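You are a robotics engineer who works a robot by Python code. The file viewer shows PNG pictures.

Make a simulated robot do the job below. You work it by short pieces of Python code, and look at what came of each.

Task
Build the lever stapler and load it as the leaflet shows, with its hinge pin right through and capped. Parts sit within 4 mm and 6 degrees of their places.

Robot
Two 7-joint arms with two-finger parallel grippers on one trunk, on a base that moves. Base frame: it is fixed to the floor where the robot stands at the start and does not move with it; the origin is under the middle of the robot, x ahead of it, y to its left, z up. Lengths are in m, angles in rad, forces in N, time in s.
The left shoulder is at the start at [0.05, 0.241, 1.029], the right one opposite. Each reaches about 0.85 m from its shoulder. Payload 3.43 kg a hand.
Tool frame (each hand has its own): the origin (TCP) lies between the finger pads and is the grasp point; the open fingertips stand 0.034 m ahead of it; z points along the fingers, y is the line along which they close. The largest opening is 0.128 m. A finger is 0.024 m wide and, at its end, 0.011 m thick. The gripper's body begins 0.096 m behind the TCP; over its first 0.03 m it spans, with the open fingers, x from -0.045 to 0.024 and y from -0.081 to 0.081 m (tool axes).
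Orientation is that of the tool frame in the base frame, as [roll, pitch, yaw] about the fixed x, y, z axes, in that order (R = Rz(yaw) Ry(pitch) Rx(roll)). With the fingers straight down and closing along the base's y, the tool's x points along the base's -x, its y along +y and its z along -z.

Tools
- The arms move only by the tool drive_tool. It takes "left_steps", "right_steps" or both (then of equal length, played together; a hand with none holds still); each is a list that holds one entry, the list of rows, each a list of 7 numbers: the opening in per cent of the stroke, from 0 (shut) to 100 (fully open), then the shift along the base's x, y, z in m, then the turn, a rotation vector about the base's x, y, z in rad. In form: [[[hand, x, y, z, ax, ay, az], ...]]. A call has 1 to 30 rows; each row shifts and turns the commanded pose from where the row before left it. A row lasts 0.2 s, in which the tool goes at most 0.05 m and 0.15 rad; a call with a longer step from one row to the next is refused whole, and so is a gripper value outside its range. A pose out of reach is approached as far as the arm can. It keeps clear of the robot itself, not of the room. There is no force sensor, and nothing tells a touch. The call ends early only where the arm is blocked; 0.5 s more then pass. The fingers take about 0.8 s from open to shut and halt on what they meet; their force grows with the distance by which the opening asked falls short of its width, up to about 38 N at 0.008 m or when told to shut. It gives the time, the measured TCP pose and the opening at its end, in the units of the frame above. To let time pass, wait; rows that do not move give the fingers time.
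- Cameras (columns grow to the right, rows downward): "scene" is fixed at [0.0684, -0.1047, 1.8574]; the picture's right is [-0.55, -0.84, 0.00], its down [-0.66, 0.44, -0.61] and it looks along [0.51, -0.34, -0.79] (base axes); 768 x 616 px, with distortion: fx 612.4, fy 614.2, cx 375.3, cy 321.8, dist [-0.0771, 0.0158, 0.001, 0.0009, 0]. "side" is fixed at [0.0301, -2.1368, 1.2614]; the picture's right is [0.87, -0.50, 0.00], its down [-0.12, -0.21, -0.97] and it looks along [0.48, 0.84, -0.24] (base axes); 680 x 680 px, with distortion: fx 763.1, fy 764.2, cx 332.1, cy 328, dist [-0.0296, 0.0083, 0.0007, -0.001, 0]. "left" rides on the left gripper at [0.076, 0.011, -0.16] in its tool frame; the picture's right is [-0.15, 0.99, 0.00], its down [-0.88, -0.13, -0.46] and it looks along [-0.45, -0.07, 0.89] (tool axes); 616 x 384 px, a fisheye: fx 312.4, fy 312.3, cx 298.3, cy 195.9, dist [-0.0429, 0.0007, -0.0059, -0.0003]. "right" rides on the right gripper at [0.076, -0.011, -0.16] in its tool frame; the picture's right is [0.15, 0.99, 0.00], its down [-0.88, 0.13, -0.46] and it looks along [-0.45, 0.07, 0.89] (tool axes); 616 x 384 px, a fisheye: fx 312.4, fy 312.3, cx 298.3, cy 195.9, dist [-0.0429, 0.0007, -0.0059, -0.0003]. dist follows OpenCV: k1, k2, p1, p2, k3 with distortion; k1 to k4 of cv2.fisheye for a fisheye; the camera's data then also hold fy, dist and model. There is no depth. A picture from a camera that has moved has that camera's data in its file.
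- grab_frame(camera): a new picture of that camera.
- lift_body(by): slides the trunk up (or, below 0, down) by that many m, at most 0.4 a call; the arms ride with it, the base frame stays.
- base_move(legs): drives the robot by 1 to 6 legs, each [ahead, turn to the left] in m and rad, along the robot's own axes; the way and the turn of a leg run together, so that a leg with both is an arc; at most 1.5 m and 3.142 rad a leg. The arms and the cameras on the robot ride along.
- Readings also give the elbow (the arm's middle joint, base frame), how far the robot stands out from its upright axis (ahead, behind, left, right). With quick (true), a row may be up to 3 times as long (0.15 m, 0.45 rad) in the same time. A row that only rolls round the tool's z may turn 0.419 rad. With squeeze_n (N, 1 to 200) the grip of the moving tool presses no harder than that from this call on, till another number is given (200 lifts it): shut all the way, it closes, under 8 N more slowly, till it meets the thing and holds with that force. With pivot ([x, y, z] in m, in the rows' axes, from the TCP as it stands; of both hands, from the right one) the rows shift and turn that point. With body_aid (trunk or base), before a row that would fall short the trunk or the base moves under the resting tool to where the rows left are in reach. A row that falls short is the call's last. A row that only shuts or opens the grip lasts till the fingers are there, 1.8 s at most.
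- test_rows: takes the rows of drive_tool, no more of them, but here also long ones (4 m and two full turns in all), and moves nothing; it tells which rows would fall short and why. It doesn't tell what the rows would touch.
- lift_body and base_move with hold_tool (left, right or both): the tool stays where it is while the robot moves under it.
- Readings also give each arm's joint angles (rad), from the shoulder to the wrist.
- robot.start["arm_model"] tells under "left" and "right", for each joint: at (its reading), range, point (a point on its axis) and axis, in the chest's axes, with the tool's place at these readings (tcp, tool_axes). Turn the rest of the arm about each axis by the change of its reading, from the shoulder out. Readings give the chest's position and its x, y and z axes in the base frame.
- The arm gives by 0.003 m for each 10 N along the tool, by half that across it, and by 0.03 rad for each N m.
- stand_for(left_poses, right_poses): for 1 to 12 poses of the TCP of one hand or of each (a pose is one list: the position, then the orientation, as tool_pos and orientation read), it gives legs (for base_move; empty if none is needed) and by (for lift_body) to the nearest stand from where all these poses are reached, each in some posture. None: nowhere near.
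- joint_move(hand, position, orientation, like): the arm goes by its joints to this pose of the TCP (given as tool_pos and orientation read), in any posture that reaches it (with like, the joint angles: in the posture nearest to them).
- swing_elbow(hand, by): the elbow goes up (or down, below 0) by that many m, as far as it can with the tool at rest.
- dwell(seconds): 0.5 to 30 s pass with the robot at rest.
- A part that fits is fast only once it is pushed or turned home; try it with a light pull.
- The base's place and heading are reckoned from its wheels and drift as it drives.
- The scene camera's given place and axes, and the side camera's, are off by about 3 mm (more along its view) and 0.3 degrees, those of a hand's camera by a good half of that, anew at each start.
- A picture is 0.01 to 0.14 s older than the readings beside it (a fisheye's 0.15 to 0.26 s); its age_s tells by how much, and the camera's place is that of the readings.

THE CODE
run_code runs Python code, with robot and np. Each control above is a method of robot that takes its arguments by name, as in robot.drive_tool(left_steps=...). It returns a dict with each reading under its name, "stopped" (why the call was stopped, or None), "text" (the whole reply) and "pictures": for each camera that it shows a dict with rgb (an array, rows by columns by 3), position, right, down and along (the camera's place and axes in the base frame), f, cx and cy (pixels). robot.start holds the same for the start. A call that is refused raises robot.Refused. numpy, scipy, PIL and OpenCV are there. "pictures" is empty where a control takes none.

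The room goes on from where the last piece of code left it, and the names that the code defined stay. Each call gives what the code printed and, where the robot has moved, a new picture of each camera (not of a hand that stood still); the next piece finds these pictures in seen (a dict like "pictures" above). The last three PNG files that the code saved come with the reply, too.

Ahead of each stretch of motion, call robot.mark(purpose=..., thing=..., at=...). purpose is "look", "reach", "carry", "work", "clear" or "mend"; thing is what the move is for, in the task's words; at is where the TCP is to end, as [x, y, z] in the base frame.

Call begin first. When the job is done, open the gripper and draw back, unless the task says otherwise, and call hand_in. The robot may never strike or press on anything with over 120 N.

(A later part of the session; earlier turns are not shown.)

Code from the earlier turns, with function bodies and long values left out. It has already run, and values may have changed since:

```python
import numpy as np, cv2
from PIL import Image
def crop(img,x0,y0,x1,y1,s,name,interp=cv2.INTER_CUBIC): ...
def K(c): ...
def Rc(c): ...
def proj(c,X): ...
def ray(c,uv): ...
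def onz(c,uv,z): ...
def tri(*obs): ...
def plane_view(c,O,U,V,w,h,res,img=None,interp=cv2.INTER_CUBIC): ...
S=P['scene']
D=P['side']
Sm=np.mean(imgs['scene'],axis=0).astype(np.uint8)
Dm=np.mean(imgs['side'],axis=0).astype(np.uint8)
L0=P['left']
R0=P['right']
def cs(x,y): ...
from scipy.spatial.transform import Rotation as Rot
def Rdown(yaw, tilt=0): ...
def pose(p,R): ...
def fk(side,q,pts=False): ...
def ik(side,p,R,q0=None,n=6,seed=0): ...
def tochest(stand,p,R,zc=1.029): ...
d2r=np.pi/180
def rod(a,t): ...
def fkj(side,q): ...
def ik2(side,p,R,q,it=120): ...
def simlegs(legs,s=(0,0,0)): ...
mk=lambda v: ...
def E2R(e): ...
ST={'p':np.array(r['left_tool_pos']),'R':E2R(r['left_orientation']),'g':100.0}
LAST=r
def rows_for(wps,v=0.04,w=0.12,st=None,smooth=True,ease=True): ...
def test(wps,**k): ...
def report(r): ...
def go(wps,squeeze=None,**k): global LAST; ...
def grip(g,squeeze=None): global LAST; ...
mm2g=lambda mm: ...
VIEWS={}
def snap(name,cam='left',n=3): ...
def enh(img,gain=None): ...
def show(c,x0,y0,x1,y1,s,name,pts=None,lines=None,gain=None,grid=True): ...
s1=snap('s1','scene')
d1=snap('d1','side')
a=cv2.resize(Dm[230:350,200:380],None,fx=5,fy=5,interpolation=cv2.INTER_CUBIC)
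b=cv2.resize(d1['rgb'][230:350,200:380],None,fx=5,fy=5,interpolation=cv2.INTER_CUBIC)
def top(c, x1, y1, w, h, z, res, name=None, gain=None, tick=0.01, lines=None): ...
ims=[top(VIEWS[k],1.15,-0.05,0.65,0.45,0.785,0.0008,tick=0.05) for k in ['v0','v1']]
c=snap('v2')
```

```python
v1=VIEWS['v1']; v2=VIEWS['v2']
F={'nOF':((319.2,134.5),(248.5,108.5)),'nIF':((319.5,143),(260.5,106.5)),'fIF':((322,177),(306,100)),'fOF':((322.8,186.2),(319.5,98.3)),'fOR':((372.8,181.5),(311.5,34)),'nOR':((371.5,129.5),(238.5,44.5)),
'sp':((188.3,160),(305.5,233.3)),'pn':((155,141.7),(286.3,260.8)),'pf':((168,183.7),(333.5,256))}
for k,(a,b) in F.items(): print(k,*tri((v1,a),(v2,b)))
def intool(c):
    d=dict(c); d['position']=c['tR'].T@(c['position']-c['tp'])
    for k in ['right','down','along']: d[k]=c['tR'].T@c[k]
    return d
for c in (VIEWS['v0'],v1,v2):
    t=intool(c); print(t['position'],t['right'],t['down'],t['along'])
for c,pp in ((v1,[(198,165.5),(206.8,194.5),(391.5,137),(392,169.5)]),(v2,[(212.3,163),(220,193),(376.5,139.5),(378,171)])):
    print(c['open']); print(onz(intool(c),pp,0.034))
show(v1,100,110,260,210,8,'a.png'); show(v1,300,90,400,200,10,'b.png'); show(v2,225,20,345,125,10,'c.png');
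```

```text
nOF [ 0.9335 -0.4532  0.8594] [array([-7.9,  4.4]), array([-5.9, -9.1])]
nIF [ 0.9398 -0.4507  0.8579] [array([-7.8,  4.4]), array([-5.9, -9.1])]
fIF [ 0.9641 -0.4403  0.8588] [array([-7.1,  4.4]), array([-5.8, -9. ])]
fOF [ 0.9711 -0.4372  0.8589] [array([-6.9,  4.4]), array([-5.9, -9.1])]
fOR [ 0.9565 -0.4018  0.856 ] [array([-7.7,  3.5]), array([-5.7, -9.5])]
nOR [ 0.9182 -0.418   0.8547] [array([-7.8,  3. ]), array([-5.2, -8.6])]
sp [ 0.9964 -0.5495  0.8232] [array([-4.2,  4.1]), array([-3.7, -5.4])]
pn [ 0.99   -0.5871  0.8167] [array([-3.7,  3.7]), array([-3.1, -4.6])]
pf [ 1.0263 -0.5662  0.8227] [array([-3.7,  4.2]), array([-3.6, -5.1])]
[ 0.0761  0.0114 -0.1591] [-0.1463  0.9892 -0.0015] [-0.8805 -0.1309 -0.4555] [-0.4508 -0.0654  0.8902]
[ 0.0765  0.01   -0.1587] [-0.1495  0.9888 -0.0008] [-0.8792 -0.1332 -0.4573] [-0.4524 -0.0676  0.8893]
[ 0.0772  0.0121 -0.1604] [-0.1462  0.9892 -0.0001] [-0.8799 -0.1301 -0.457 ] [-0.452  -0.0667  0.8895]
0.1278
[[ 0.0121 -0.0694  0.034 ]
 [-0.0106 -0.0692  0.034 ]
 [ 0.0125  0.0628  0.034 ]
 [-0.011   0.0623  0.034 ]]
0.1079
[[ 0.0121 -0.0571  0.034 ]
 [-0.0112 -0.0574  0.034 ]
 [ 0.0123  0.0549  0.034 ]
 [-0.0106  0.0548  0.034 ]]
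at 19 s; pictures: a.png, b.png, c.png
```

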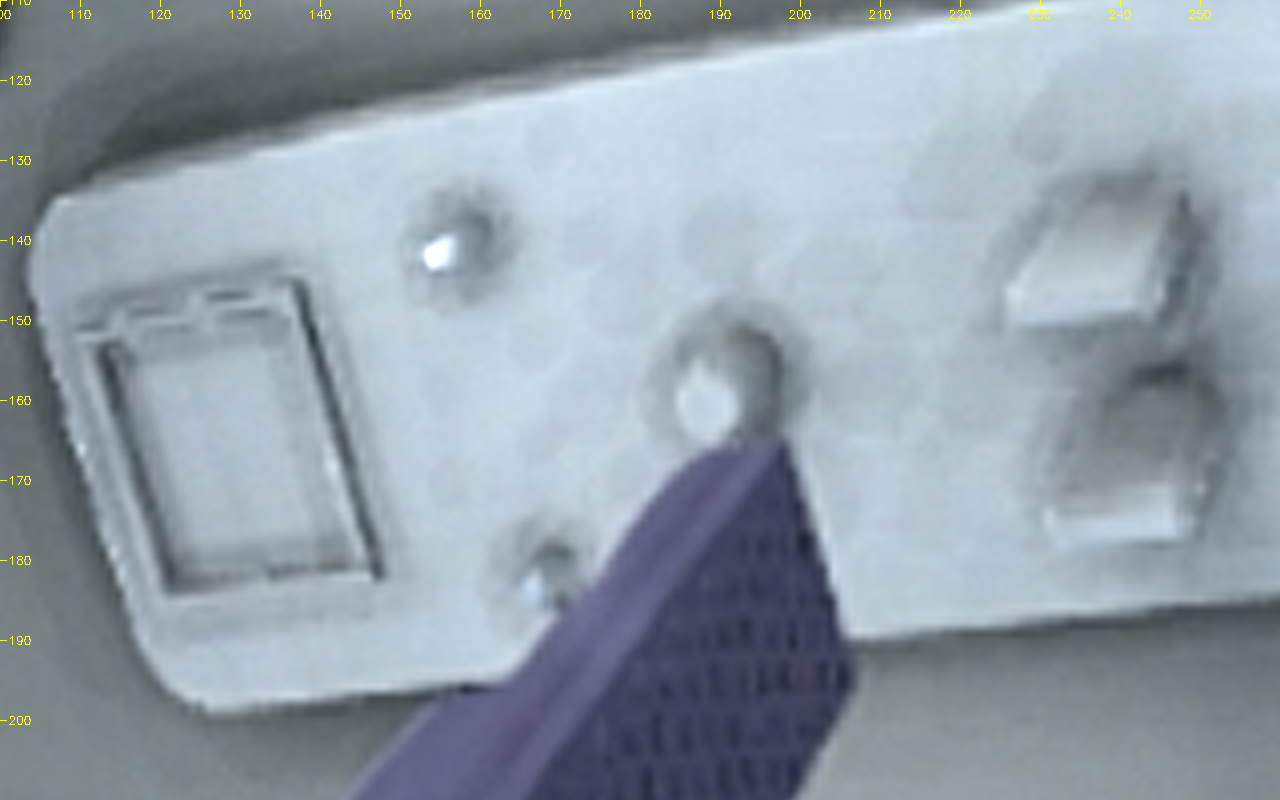

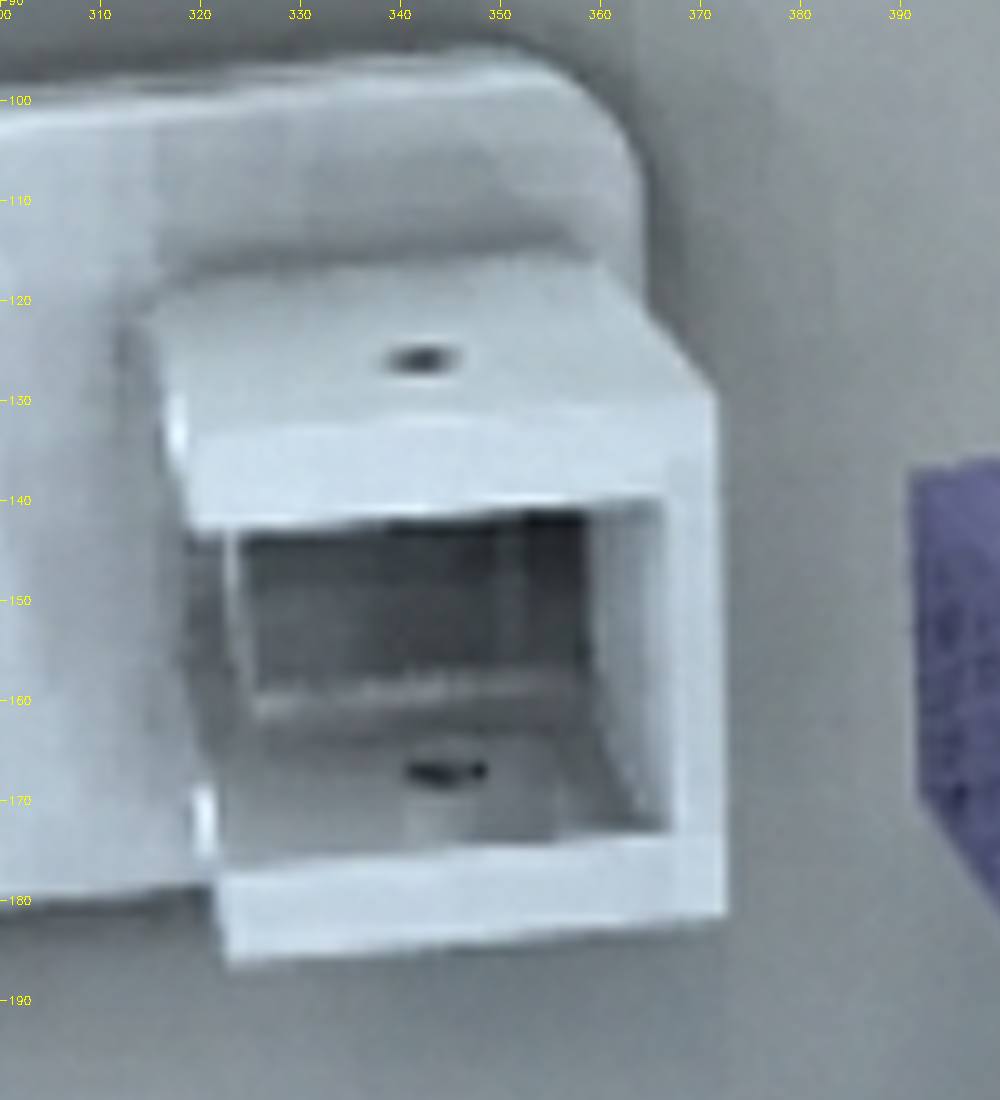

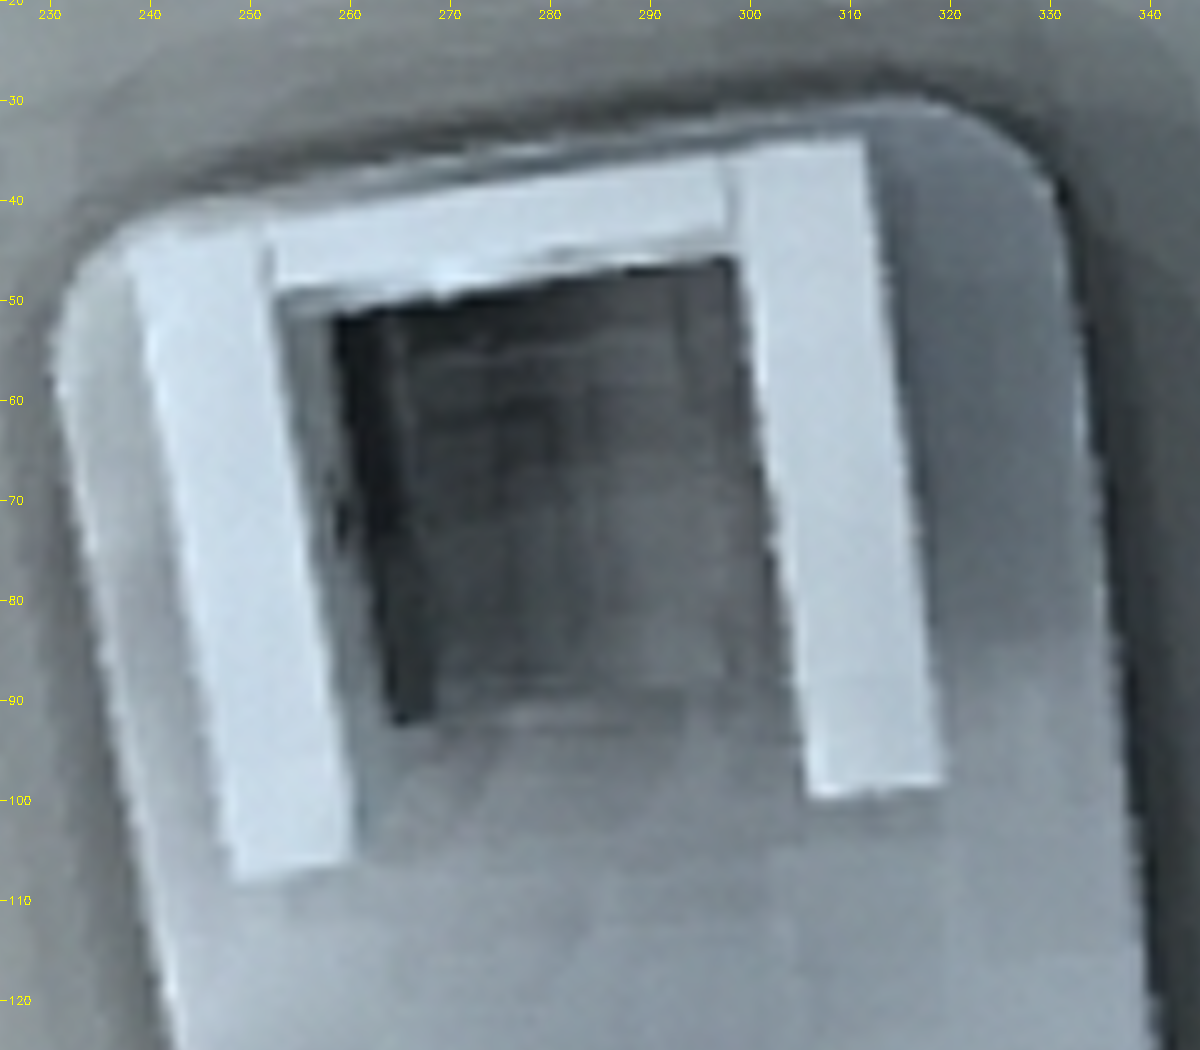

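```python
s2=snap('s2','scene')
a=cv2.resize(s1['rgb'][215:290,270:360],None,fx=8,fy=8,interpolation=cv2.INTER_CUBIC); b=cv2.resize(s2['rgb'][215:290,270:360],None,fx=8,fy=8,interpolation=cv2.INTER_CUBIC)
Image.fromarray(enh(np.vstack([a,b]))).save('a.png')
ims=[top(VIEWS[k],1.13,-0.36,0.36,0.33,0.775,0.0005,tick=0.02) for k in ['v1','v2']]
Image.fromarray(np.hstack(ims)).save('c.png')
print(robot.grab_frame(camera='left')['text'])
print(LAST['text'])
```

```text
taken
t: 18.6
left_tool_pos: [0.9768, -0.4926, 0.8753]
left_orientation: [3.141, -0.002, 1.99]
left_opening: 0.1079
left_joint angles: [1.766, 0.744, -2.011, 1.374, 1.777, -1.304, -0.218]
left_elbow: [0.7883, -0.2709, 1.1868]
right_tool_pos: [0.5969, -1.0302, 1.2132]
right_orientation: [3.139, -0.002, 2.779]
right_opening: 0.128
right_joint angles: [-0.208, 2.346, 0.63, 1.593, -0.782, 1.803, -2.686]
right_elbow: [0.3085, -1.0427, 1.367]
left joints allow a turn about the tool's z of: [2.793, -3.316]
trunk travel left (down, up): [-0.32, 0.081]
robot x, y, heading: [0.364, -0.5797, -0.359]
stands out: [0.605, 0.28, 0.509, 0.528]
chest position: [0.3651, -0.5783, 1.149]
chest axes: [[0.9351, -0.3544, 0.0], [0.3544, 0.9351, 0.0], [0.0, 0.0, 1.0]]
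at 19 s; pictures: a.png, c.png
```

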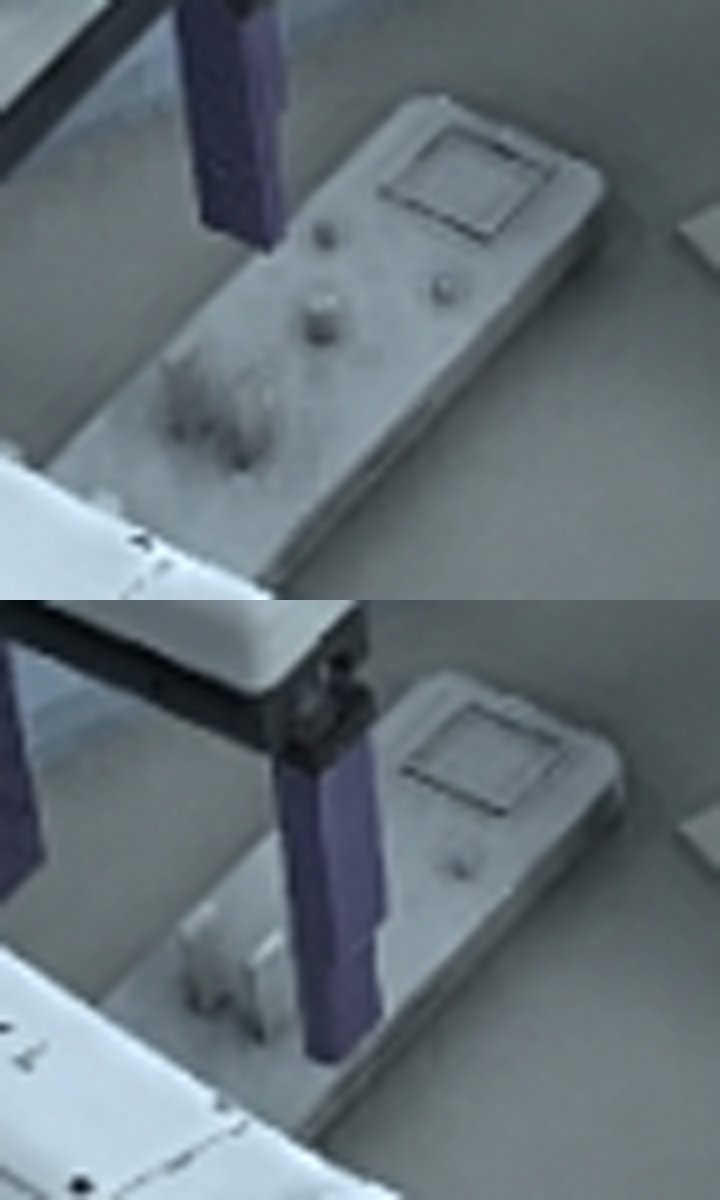

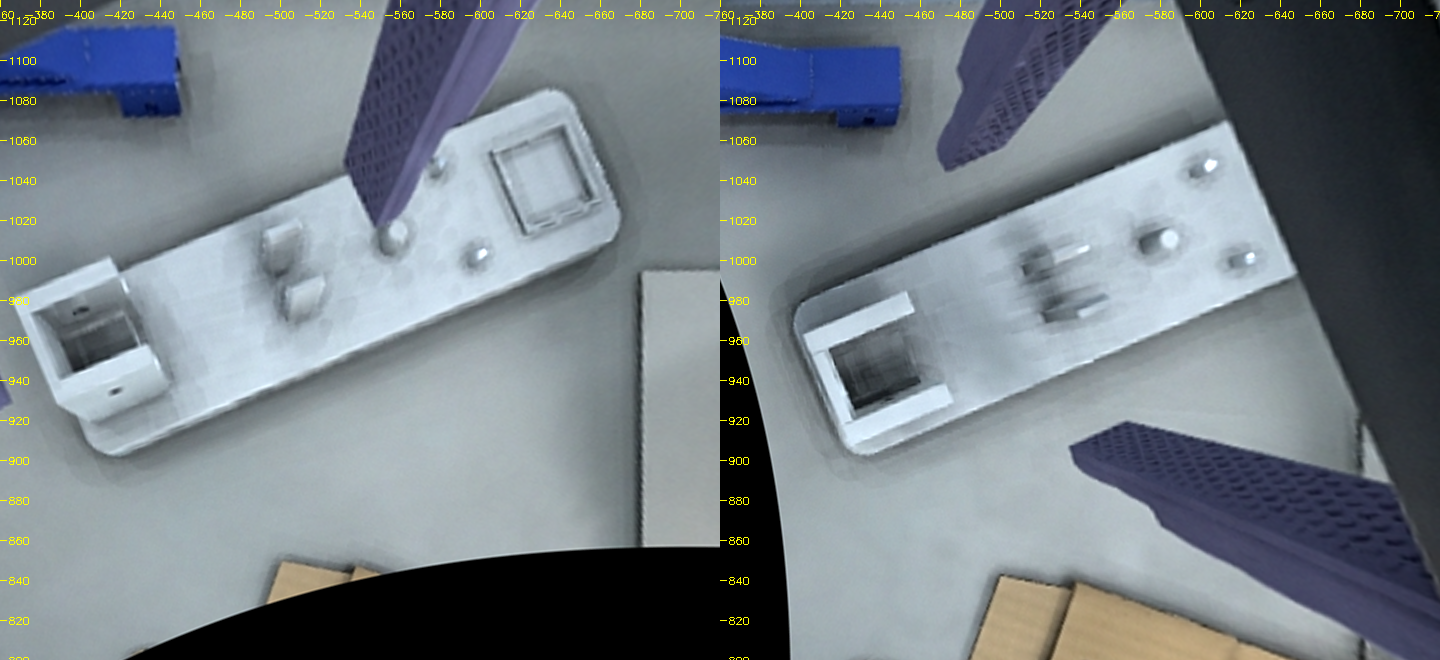

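```python
r=robot.dwell(seconds=1.0); LAST=r; report(r)
s3=snap('s3','scene'); v3=snap('v3')
print(np.abs(s3['f32']-s2['f32'])[215:290,270:360].max(), np.abs(v3['f32']-v2['f32'])[20:270,220:360].max())
print(v2['position'],v3['position'],v2['right'],v3['right'],v2['along'],v3['along'])
g=robot.grab_frame(camera='left'); print(g.keys())
t=intool(v3); print(t['position'],t['right'],t['down'],t['along'])
for i in range(3):
    c=robot.grab_frame(camera='right')['pictures']['right']; print(c['position'],c['right'],c['along'],c['age_s'])
c=dict(R0); c['tp']=np.array(robot.start['right_tool_pos']); c['tR']=E2R(robot.start['right_orientation']); t=intool(c); print(t['position'],t['right'],t['along'])
c=dict(L0); c['tp']=np.array(robot.start['left_tool_pos']); c['tR']=E2R(robot.start['left_orientation']); t=intool(c); print(t['position'],t['right'],t['along'])
```

```text
t 19.6 stop None p [ 0.9768 -0.4927  0.8753] err mm [-1.2 -0.7  0.3] rot deg [0.12 0.02 0.02] open 0.1039 q [1.766, 0.744, -2.009, 1.374, 1.777, -1.304, -0.218] el [0.7883, -0.2709, 1.1868]
62.5 65.5
[ 0.9565 -0.4175  1.0359] [ 0.9566 -0.4175  1.0359] [0.9631 0.2691 0.0004] [0.9632 0.2687 0.0004] [ 0.1228 -0.4382 -0.8904] [ 0.1226 -0.4384 -0.8904]
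dict_keys(['stopped', 'text', 'taken', 'pictures'])
[ 0.0772  0.0123 -0.1604] [-0.1466  0.9892 -0.0001] [-0.8798 -0.1304 -0.4571] [-0.4521 -0.067   0.8895]
[ 0.5225 -1.0126  1.3722] [0.2142 0.9768 0.0001] [ 0.4458 -0.0977 -0.8897] 0.24
[ 0.5225 -1.0126  1.3722] [0.2142 0.9768 0.0001] [ 0.4458 -0.0977 -0.8897] 0.24
[ 0.5225 -1.0126  1.3722] [0.2142 0.9768 0.0001] [ 0.4458 -0.0977 -0.8897] 0.24
[ 0.0748 -0.0122 -0.1593] [0.1481 0.989  0.0009] [-0.4501  0.0666  0.8904]
[ 0.0756  0.0115 -0.1588] [-0.1485  0.9889 -0.0006] [-0.4517 -0.0672  0.8896]
at 20 s; pictures: scene, left, side
```

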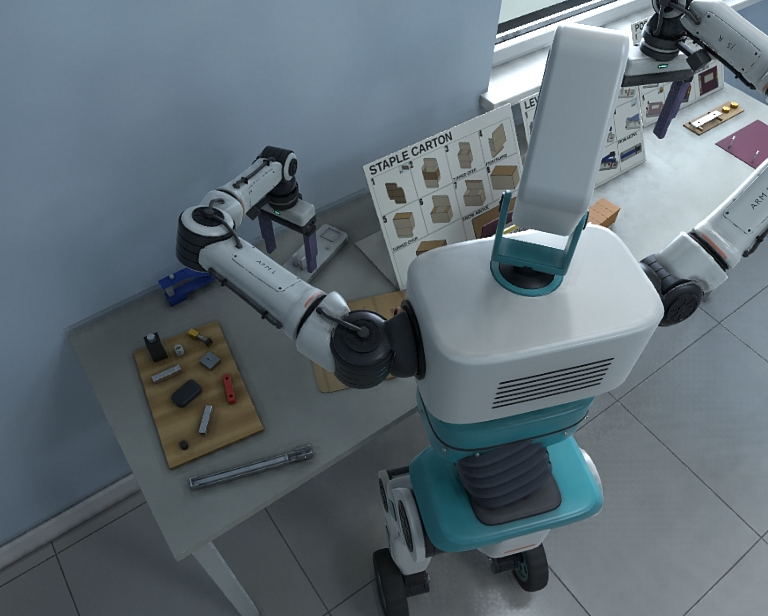

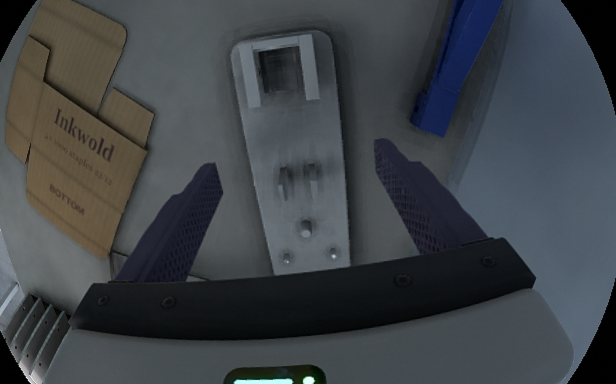

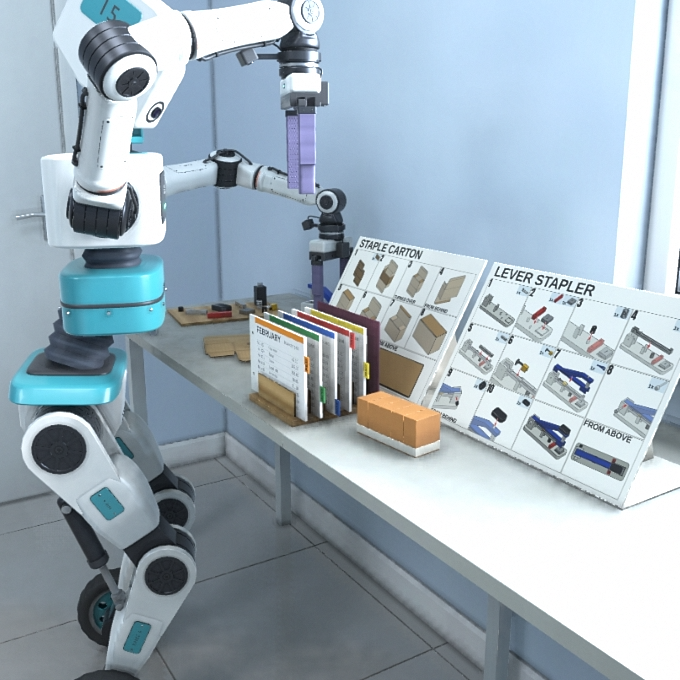

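```python
a8=8.5*d2r; t27=np.arcsin(0.456)
MR=np.array([[-np.sin(a8),np.cos(a8),0],[-np.cos(t27)*np.cos(a8),-np.cos(t27)*np.sin(a8),-np.sin(t27)],[-np.sin(t27)*np.cos(a8),-np.sin(t27)*np.sin(a8),np.cos(t27)]])
MP=np.array([0.076,0.0114,-0.1596])
def toolpose(c):
    R=Rc(c).T@MR; return c['position']-R@MP,R
for k in ['v0','v1','v3']:
    p,R=toolpose(VIEWS[k]); print(k,p,VIEWS[k]['tp'],Rot.from_matrix(R).as_euler('xyz'))
v0=VIEWS['v0']
show(v0,280,0,440,100,8,'a.png'); show(v3,0,0,170,270,5,'b.png');
Sx=dict(S);Sx['rgb']=Sm; Dx=dict(D);Dx['rgb']=Dm
i1=show(Dx,100,290,260,370,8,'c.png'); i2=show(Sx,230,330,390,410,8,'c.png'); Image.fromarray(np.vstack([i1,i2])).save('c.png')
```

```text
v0 [ 0.7877 -0.7028  1.251 ] [ 0.7877 -0.7032  1.2515] [ 3.1407 -0.0003  2.7805]
v1 [ 0.9495 -0.4579  0.9103] [ 0.9491 -0.4565  0.911 ] [ 3.1406 -0.0004 -2.6927]
v3 [ 0.9772 -0.4914  0.8762] [ 0.9768 -0.4927  0.8753] [ 3.1411 -0.0008  1.9912]
at 20 s; pictures: a.png, b.png, c.png
```

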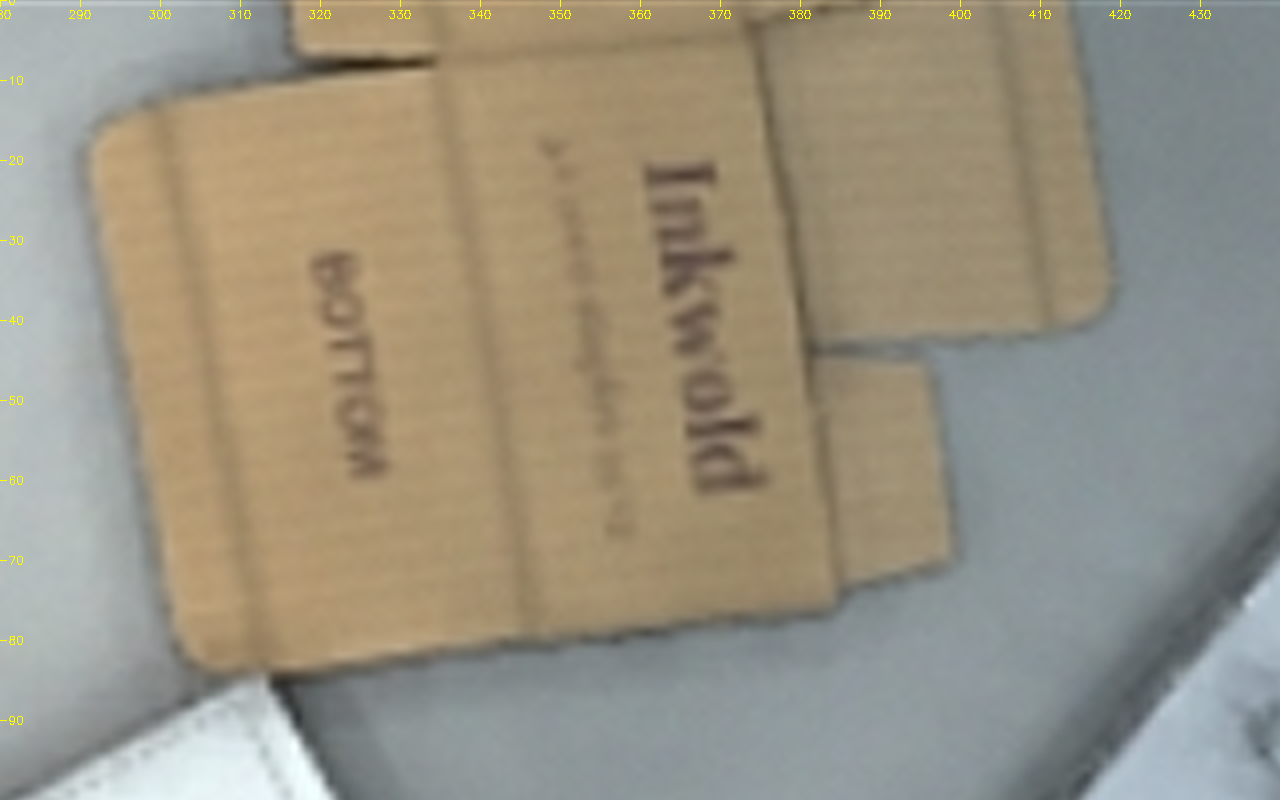

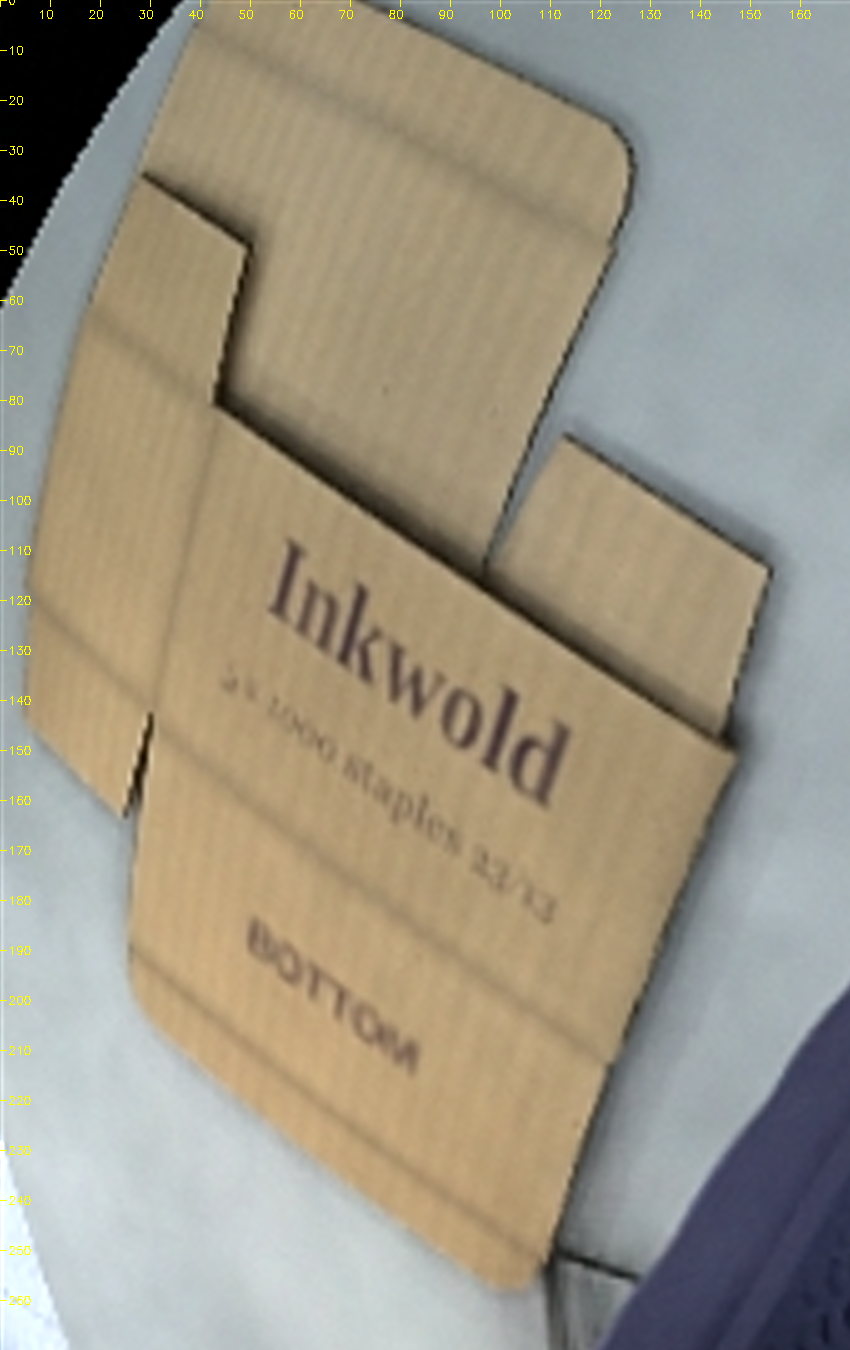

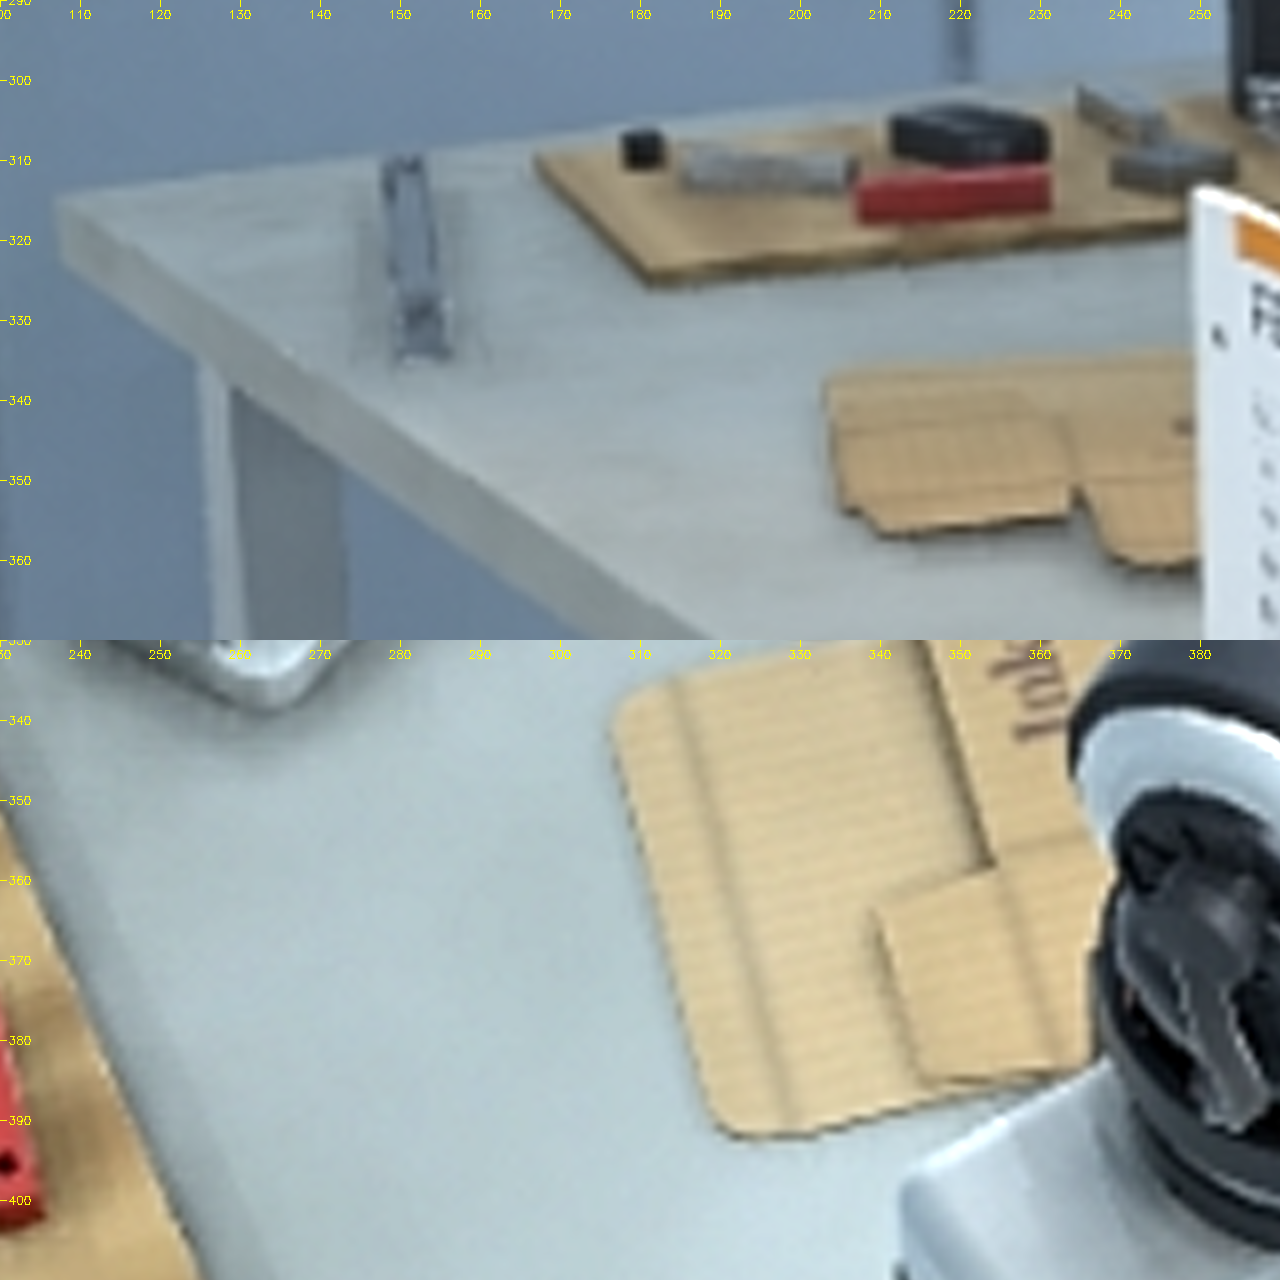

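```python
print(tri((v0,(396,45.5)),(v3,(113.5,87))))
print(tri((v0,(399,70.3)),(v3,(154,114))))
print(tri((v0,(384.7,75.7)),(v3,(147,150.5))))
print(tri((v0,(334.5,8)),(v3,(30.3,142))))
print(tri((v0,(411.5,41)),(v3,(122.5,49))))
print('board FR',tri((S,(263.3,429.5)),(D,(181,324))),'FL',tri((S,(170.5,467.5)),(D,(167,309.3))))
print('table',tri((S,(175.5,556)),(D,(107,315))))
for z in (0.785,0.79):
    print(z,onz(v3,[(230.8,57),(274,270),(333,55),(350,262),(305.5,224),(286,255),(333,250)],z))
```

```text
(array([ 0.7986, -0.481 ,  0.7822]), [array([ 0.4, -0.7]), array([0.9, 1.6])])
(array([ 0.848 , -0.4992,  0.7837]), [array([ 0.4, -1. ]), array([1.3, 2.1])])
(array([ 0.8454, -0.5338,  0.7862]), [array([ 0.2, -0.7]), array([1. , 1.4])])
(array([ 0.6755, -0.5577,  0.7883]), [array([ 0.8, -1.4]), array([1.3, 2.3])])
(array([ 0.8029, -0.4445,  0.7827]), [array([ 0.5, -0.7]), array([0.8, 1.8])])
board FR (array([ 0.6598, -0.2306,  0.7849]), [array([-0.2, -0.6]), array([-0.4,  0.3])]) FL (array([ 0.6823, -0.0454,  0.7871]), [array([-0.1, -0.3]), array([-0.2,  0.1])])
table (array([0.5256, 0.0123, 0.7774]), [array([0.1, 0.3]), array([ 0.2, -0.1])])
0.785 [[ 0.906  -0.4358  0.785 ]
 [ 0.9901 -0.6325  0.785 ]
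 [ 0.984  -0.4139  0.785 ]
 [ 1.064  -0.6012  0.785 ]
 [ 1.0058 -0.5681  0.785 ]
 [ 0.9972 -0.6093  0.785 ]
 [ 1.0413 -0.5906  0.785 ]]
0.79 [[ 0.907  -0.4354  0.79  ]
 [ 0.9894 -0.6282  0.79  ]
 [ 0.9835 -0.4139  0.79  ]
 [ 1.0618 -0.5976  0.79  ]
 [ 1.0048 -0.5651  0.79  ]
 [ 0.9964 -0.6055  0.79  ]
 [ 1.0396 -0.5872  0.79  ]]
at 20 s; pictures: none, as the robot has not moved
```

```python
def settle(t=0.5):
    global LAST
    LAST=robot.dwell(seconds=t); return LAST
def look(name,wait=True):
    if wait: settle()
    c=snap(name); p,R=toolpose(c); c['cp']=p; c['cR']=R; c['cmd']=(ST['p'].copy(),ST['R'].copy())
    print(name,'cam-tool',p,'err mm',np.round((p-ST['p'])*1000,1),'rot',np.round(Rot.from_matrix(R@ST['R'].T).as_rotvec()/d2r,2),'open',c['open']); return c
robot.mark(purpose='reach',thing='stapler base',at=[0.983,-0.5075,0.816])
go([([0.983,-0.5075,0.85],Rdown(-67*d2r)),([0.983,-0.5075,0.816],)],v=0.025)
grip(0)
c=look('v4')
show(c,150,0,450,270,4,'a.png');
```

```text
t 20.8 stop None p [ 0.9821 -0.507   0.8152] err mm [-0.9  0.5 -0.8] rot deg [ 0.22  0.06 -0.07] open 0.1039 q [1.628, 0.668, -2.002, 1.272, 1.738, -1.213, -0.243] el [0.7975, -0.2985, 1.1576]
t 22.1 stop None p [ 0.9819 -0.5072  0.8155] err mm [-1.1  0.3 -0.5] rot deg [ 0.22  0.06 -0.07] open 0.0759 q [1.63, 0.67, -2.0, 1.276, 1.737, -1.213, -0.243] el [0.7982, -0.2933, 1.1571]
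v4 cam-tool [ 0.9828 -0.506   0.8168] err mm [-0.2  1.5  0.8] rot [0.23 0.   0.09] open 0.0759
at 23 s; pictures: scene, left, side, a.png
```

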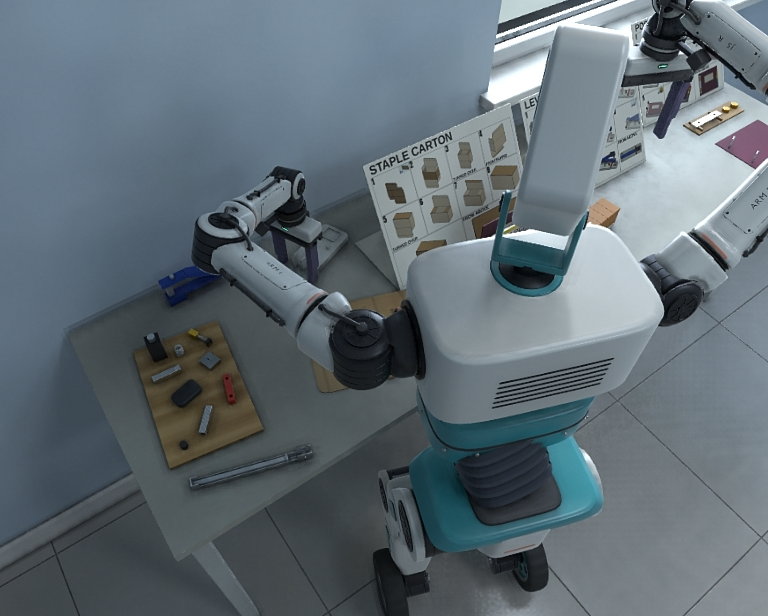

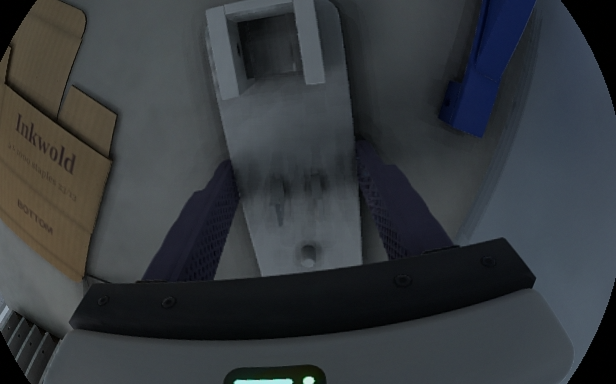

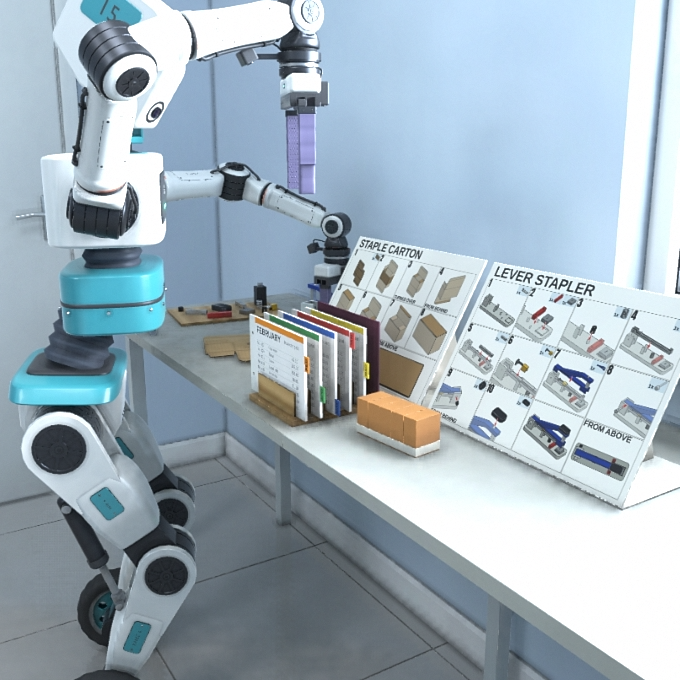

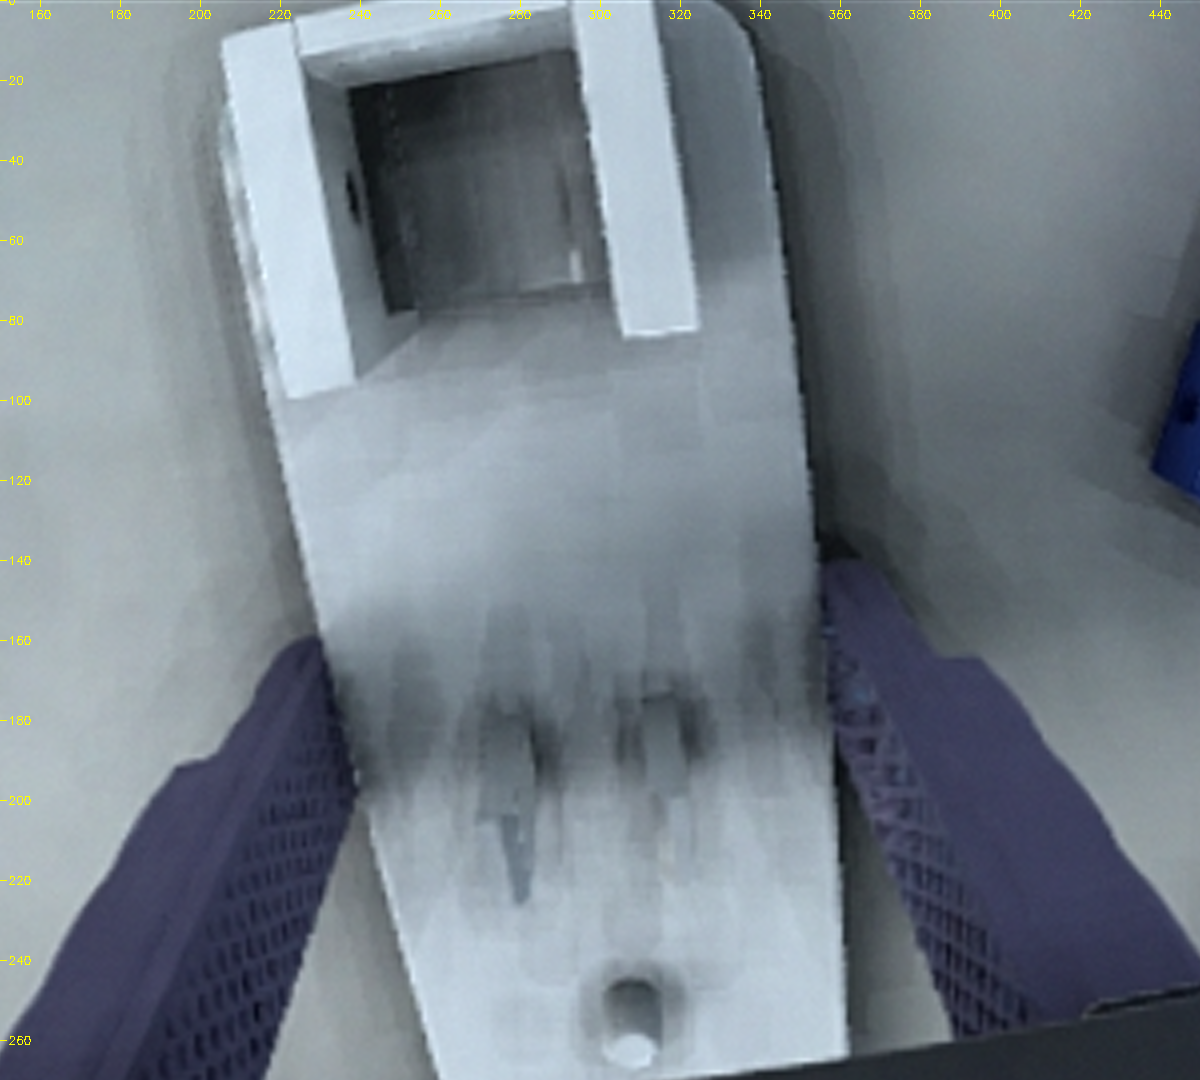

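```python
robot.mark(purpose='carry',thing='stapler base',at=[0.925,-0.43,0.816])
go([([0.981,-0.505,0.83],),([0.927,-0.433,0.83],Rdown(-62*d2r)),([0.925,-0.43,0.8155],)],v=0.02)
c=look('v5')
show(c,150,0,450,270,4,'a.png');
```

```text
t 24.4 stop None p [ 0.9241 -0.429   0.8167] err mm [-0.9  1.   1.2] rot deg [0.19 0.   0.03] open 0.0759 q [1.74, 0.977, -2.098, 1.662, 1.634, -1.183, -0.073] el [0.7554, -0.2064, 1.1665]
v5 cam-tool [ 0.9244 -0.4298  0.8172] err mm [-0.6  0.2  1.7] rot [ 0.25 -0.    0.09] open 0.0759
at 25 s; pictures: scene, left, side, a.png
```

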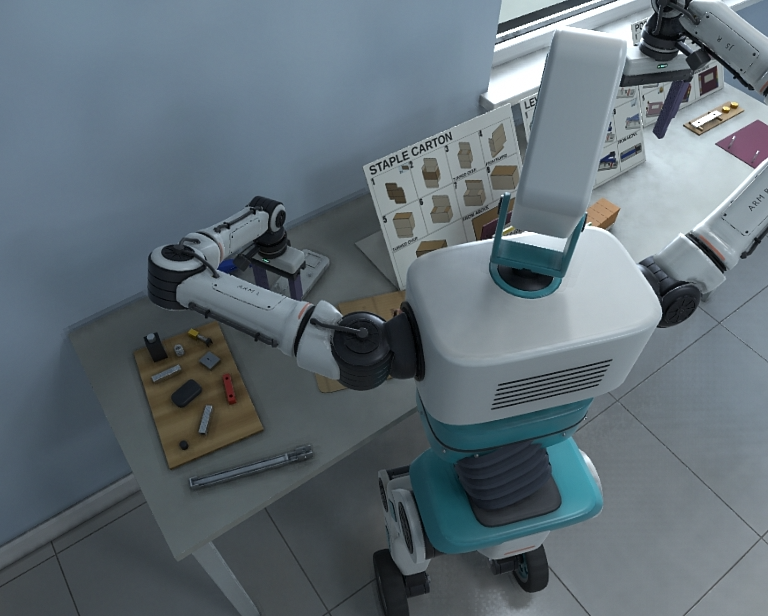

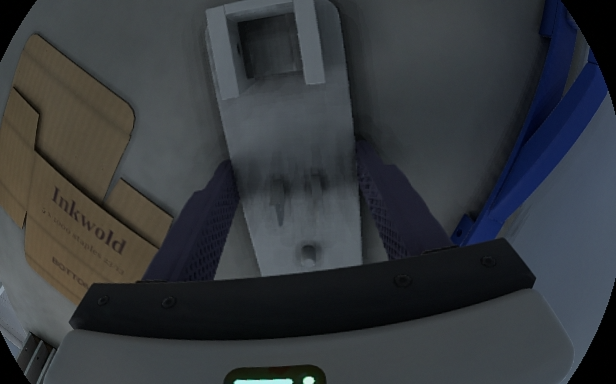

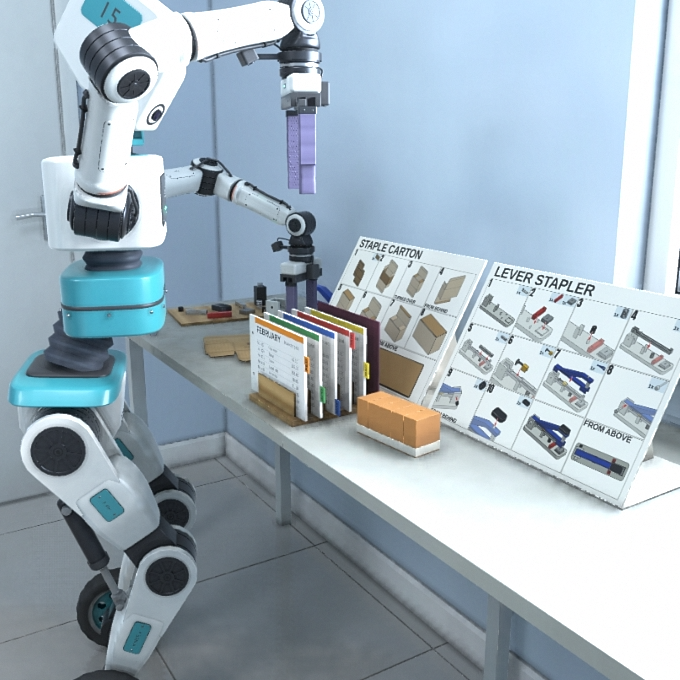

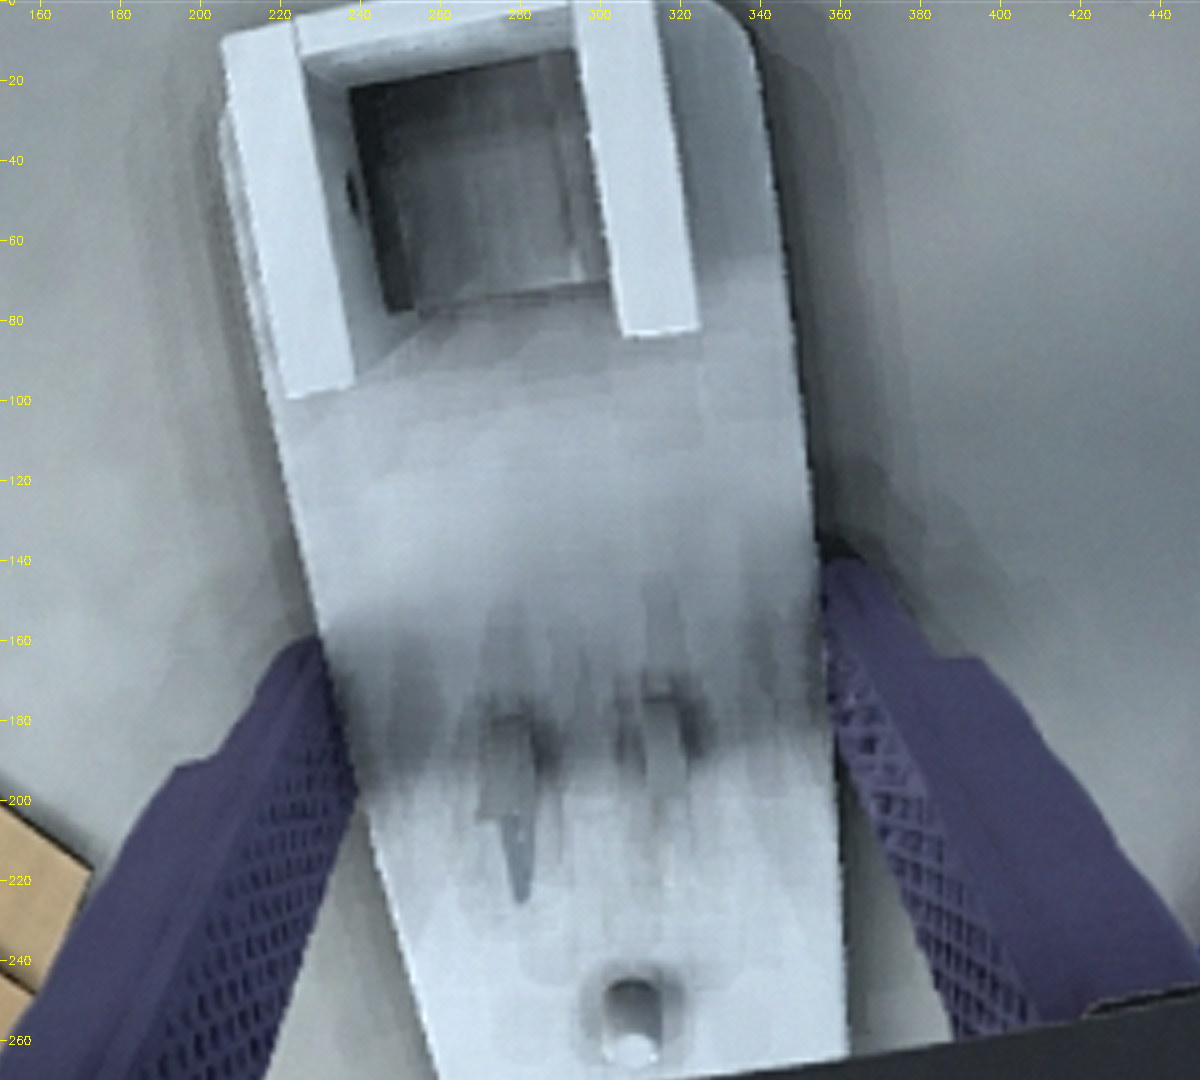

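```python
robot.mark(purpose='clear',thing='stapler base',at=[0.92,-0.425,0.90])
grip(mm2g(96))
go([([0.925,-0.43,0.86],),([0.92,-0.425,0.90],Rdown(-45*d2r))])
c=look('v6')
robot.mark(purpose='reach',thing='red bar',at=[0.777,-0.224,0.822])
go([([0.85,-0.33,0.91],Rdown(-30*d2r),mm2g(60)),([0.777,-0.224,0.87],Rdown(-15*d2r),mm2g(40))])
c=look('v7')
show(VIEWS['v6'],150,0,450,270,4,'a.png');show(c,150,0,480,270,4,'b.png');
```

```text
t 25.8 stop None p [ 0.9248 -0.4301  0.8174] err mm [-0.2 -0.1  1.9] rot deg [ 0.09 -0.05 -0.03] open 0.0958 q [1.738, 0.977, -2.094, 1.658, 1.634, -1.18, -0.077] el [0.7586, -0.2052, 1.1649]
t 27.3 stop None p [ 0.9197 -0.4246  0.9006] err mm [-0.3  0.4  0.6] rot deg [ 0.06 -0.15 -0.18] open 0.0958 q [1.904, 1.042, -2.037, 1.731, 1.707, -1.374, 0.211] el [0.7431, -0.1876, 1.1921]
v6 cam-tool [ 0.9204 -0.4236  0.8998] err mm [ 0.4  1.4 -0.2] rot [-0.   -0.09  0.03] open 0.0958
t 29.7 stop None p [ 0.7762 -0.222   0.8706] err mm [-0.8  2.   0.6] rot deg [-0.07  0.08  0.01] open 0.0395 q [2.0, 1.955, -2.014, 2.176, 1.419, -1.625, 0.354] el [0.5187, -0.0623, 1.094]
v7 cam-tool [ 0.7779 -0.2214  0.8708] err mm [0.9 2.6 0.8] rot [0.06 0.08 0.07] open 0.0395
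at 30 s; pictures: scene, left, side, a.png, b.png
```

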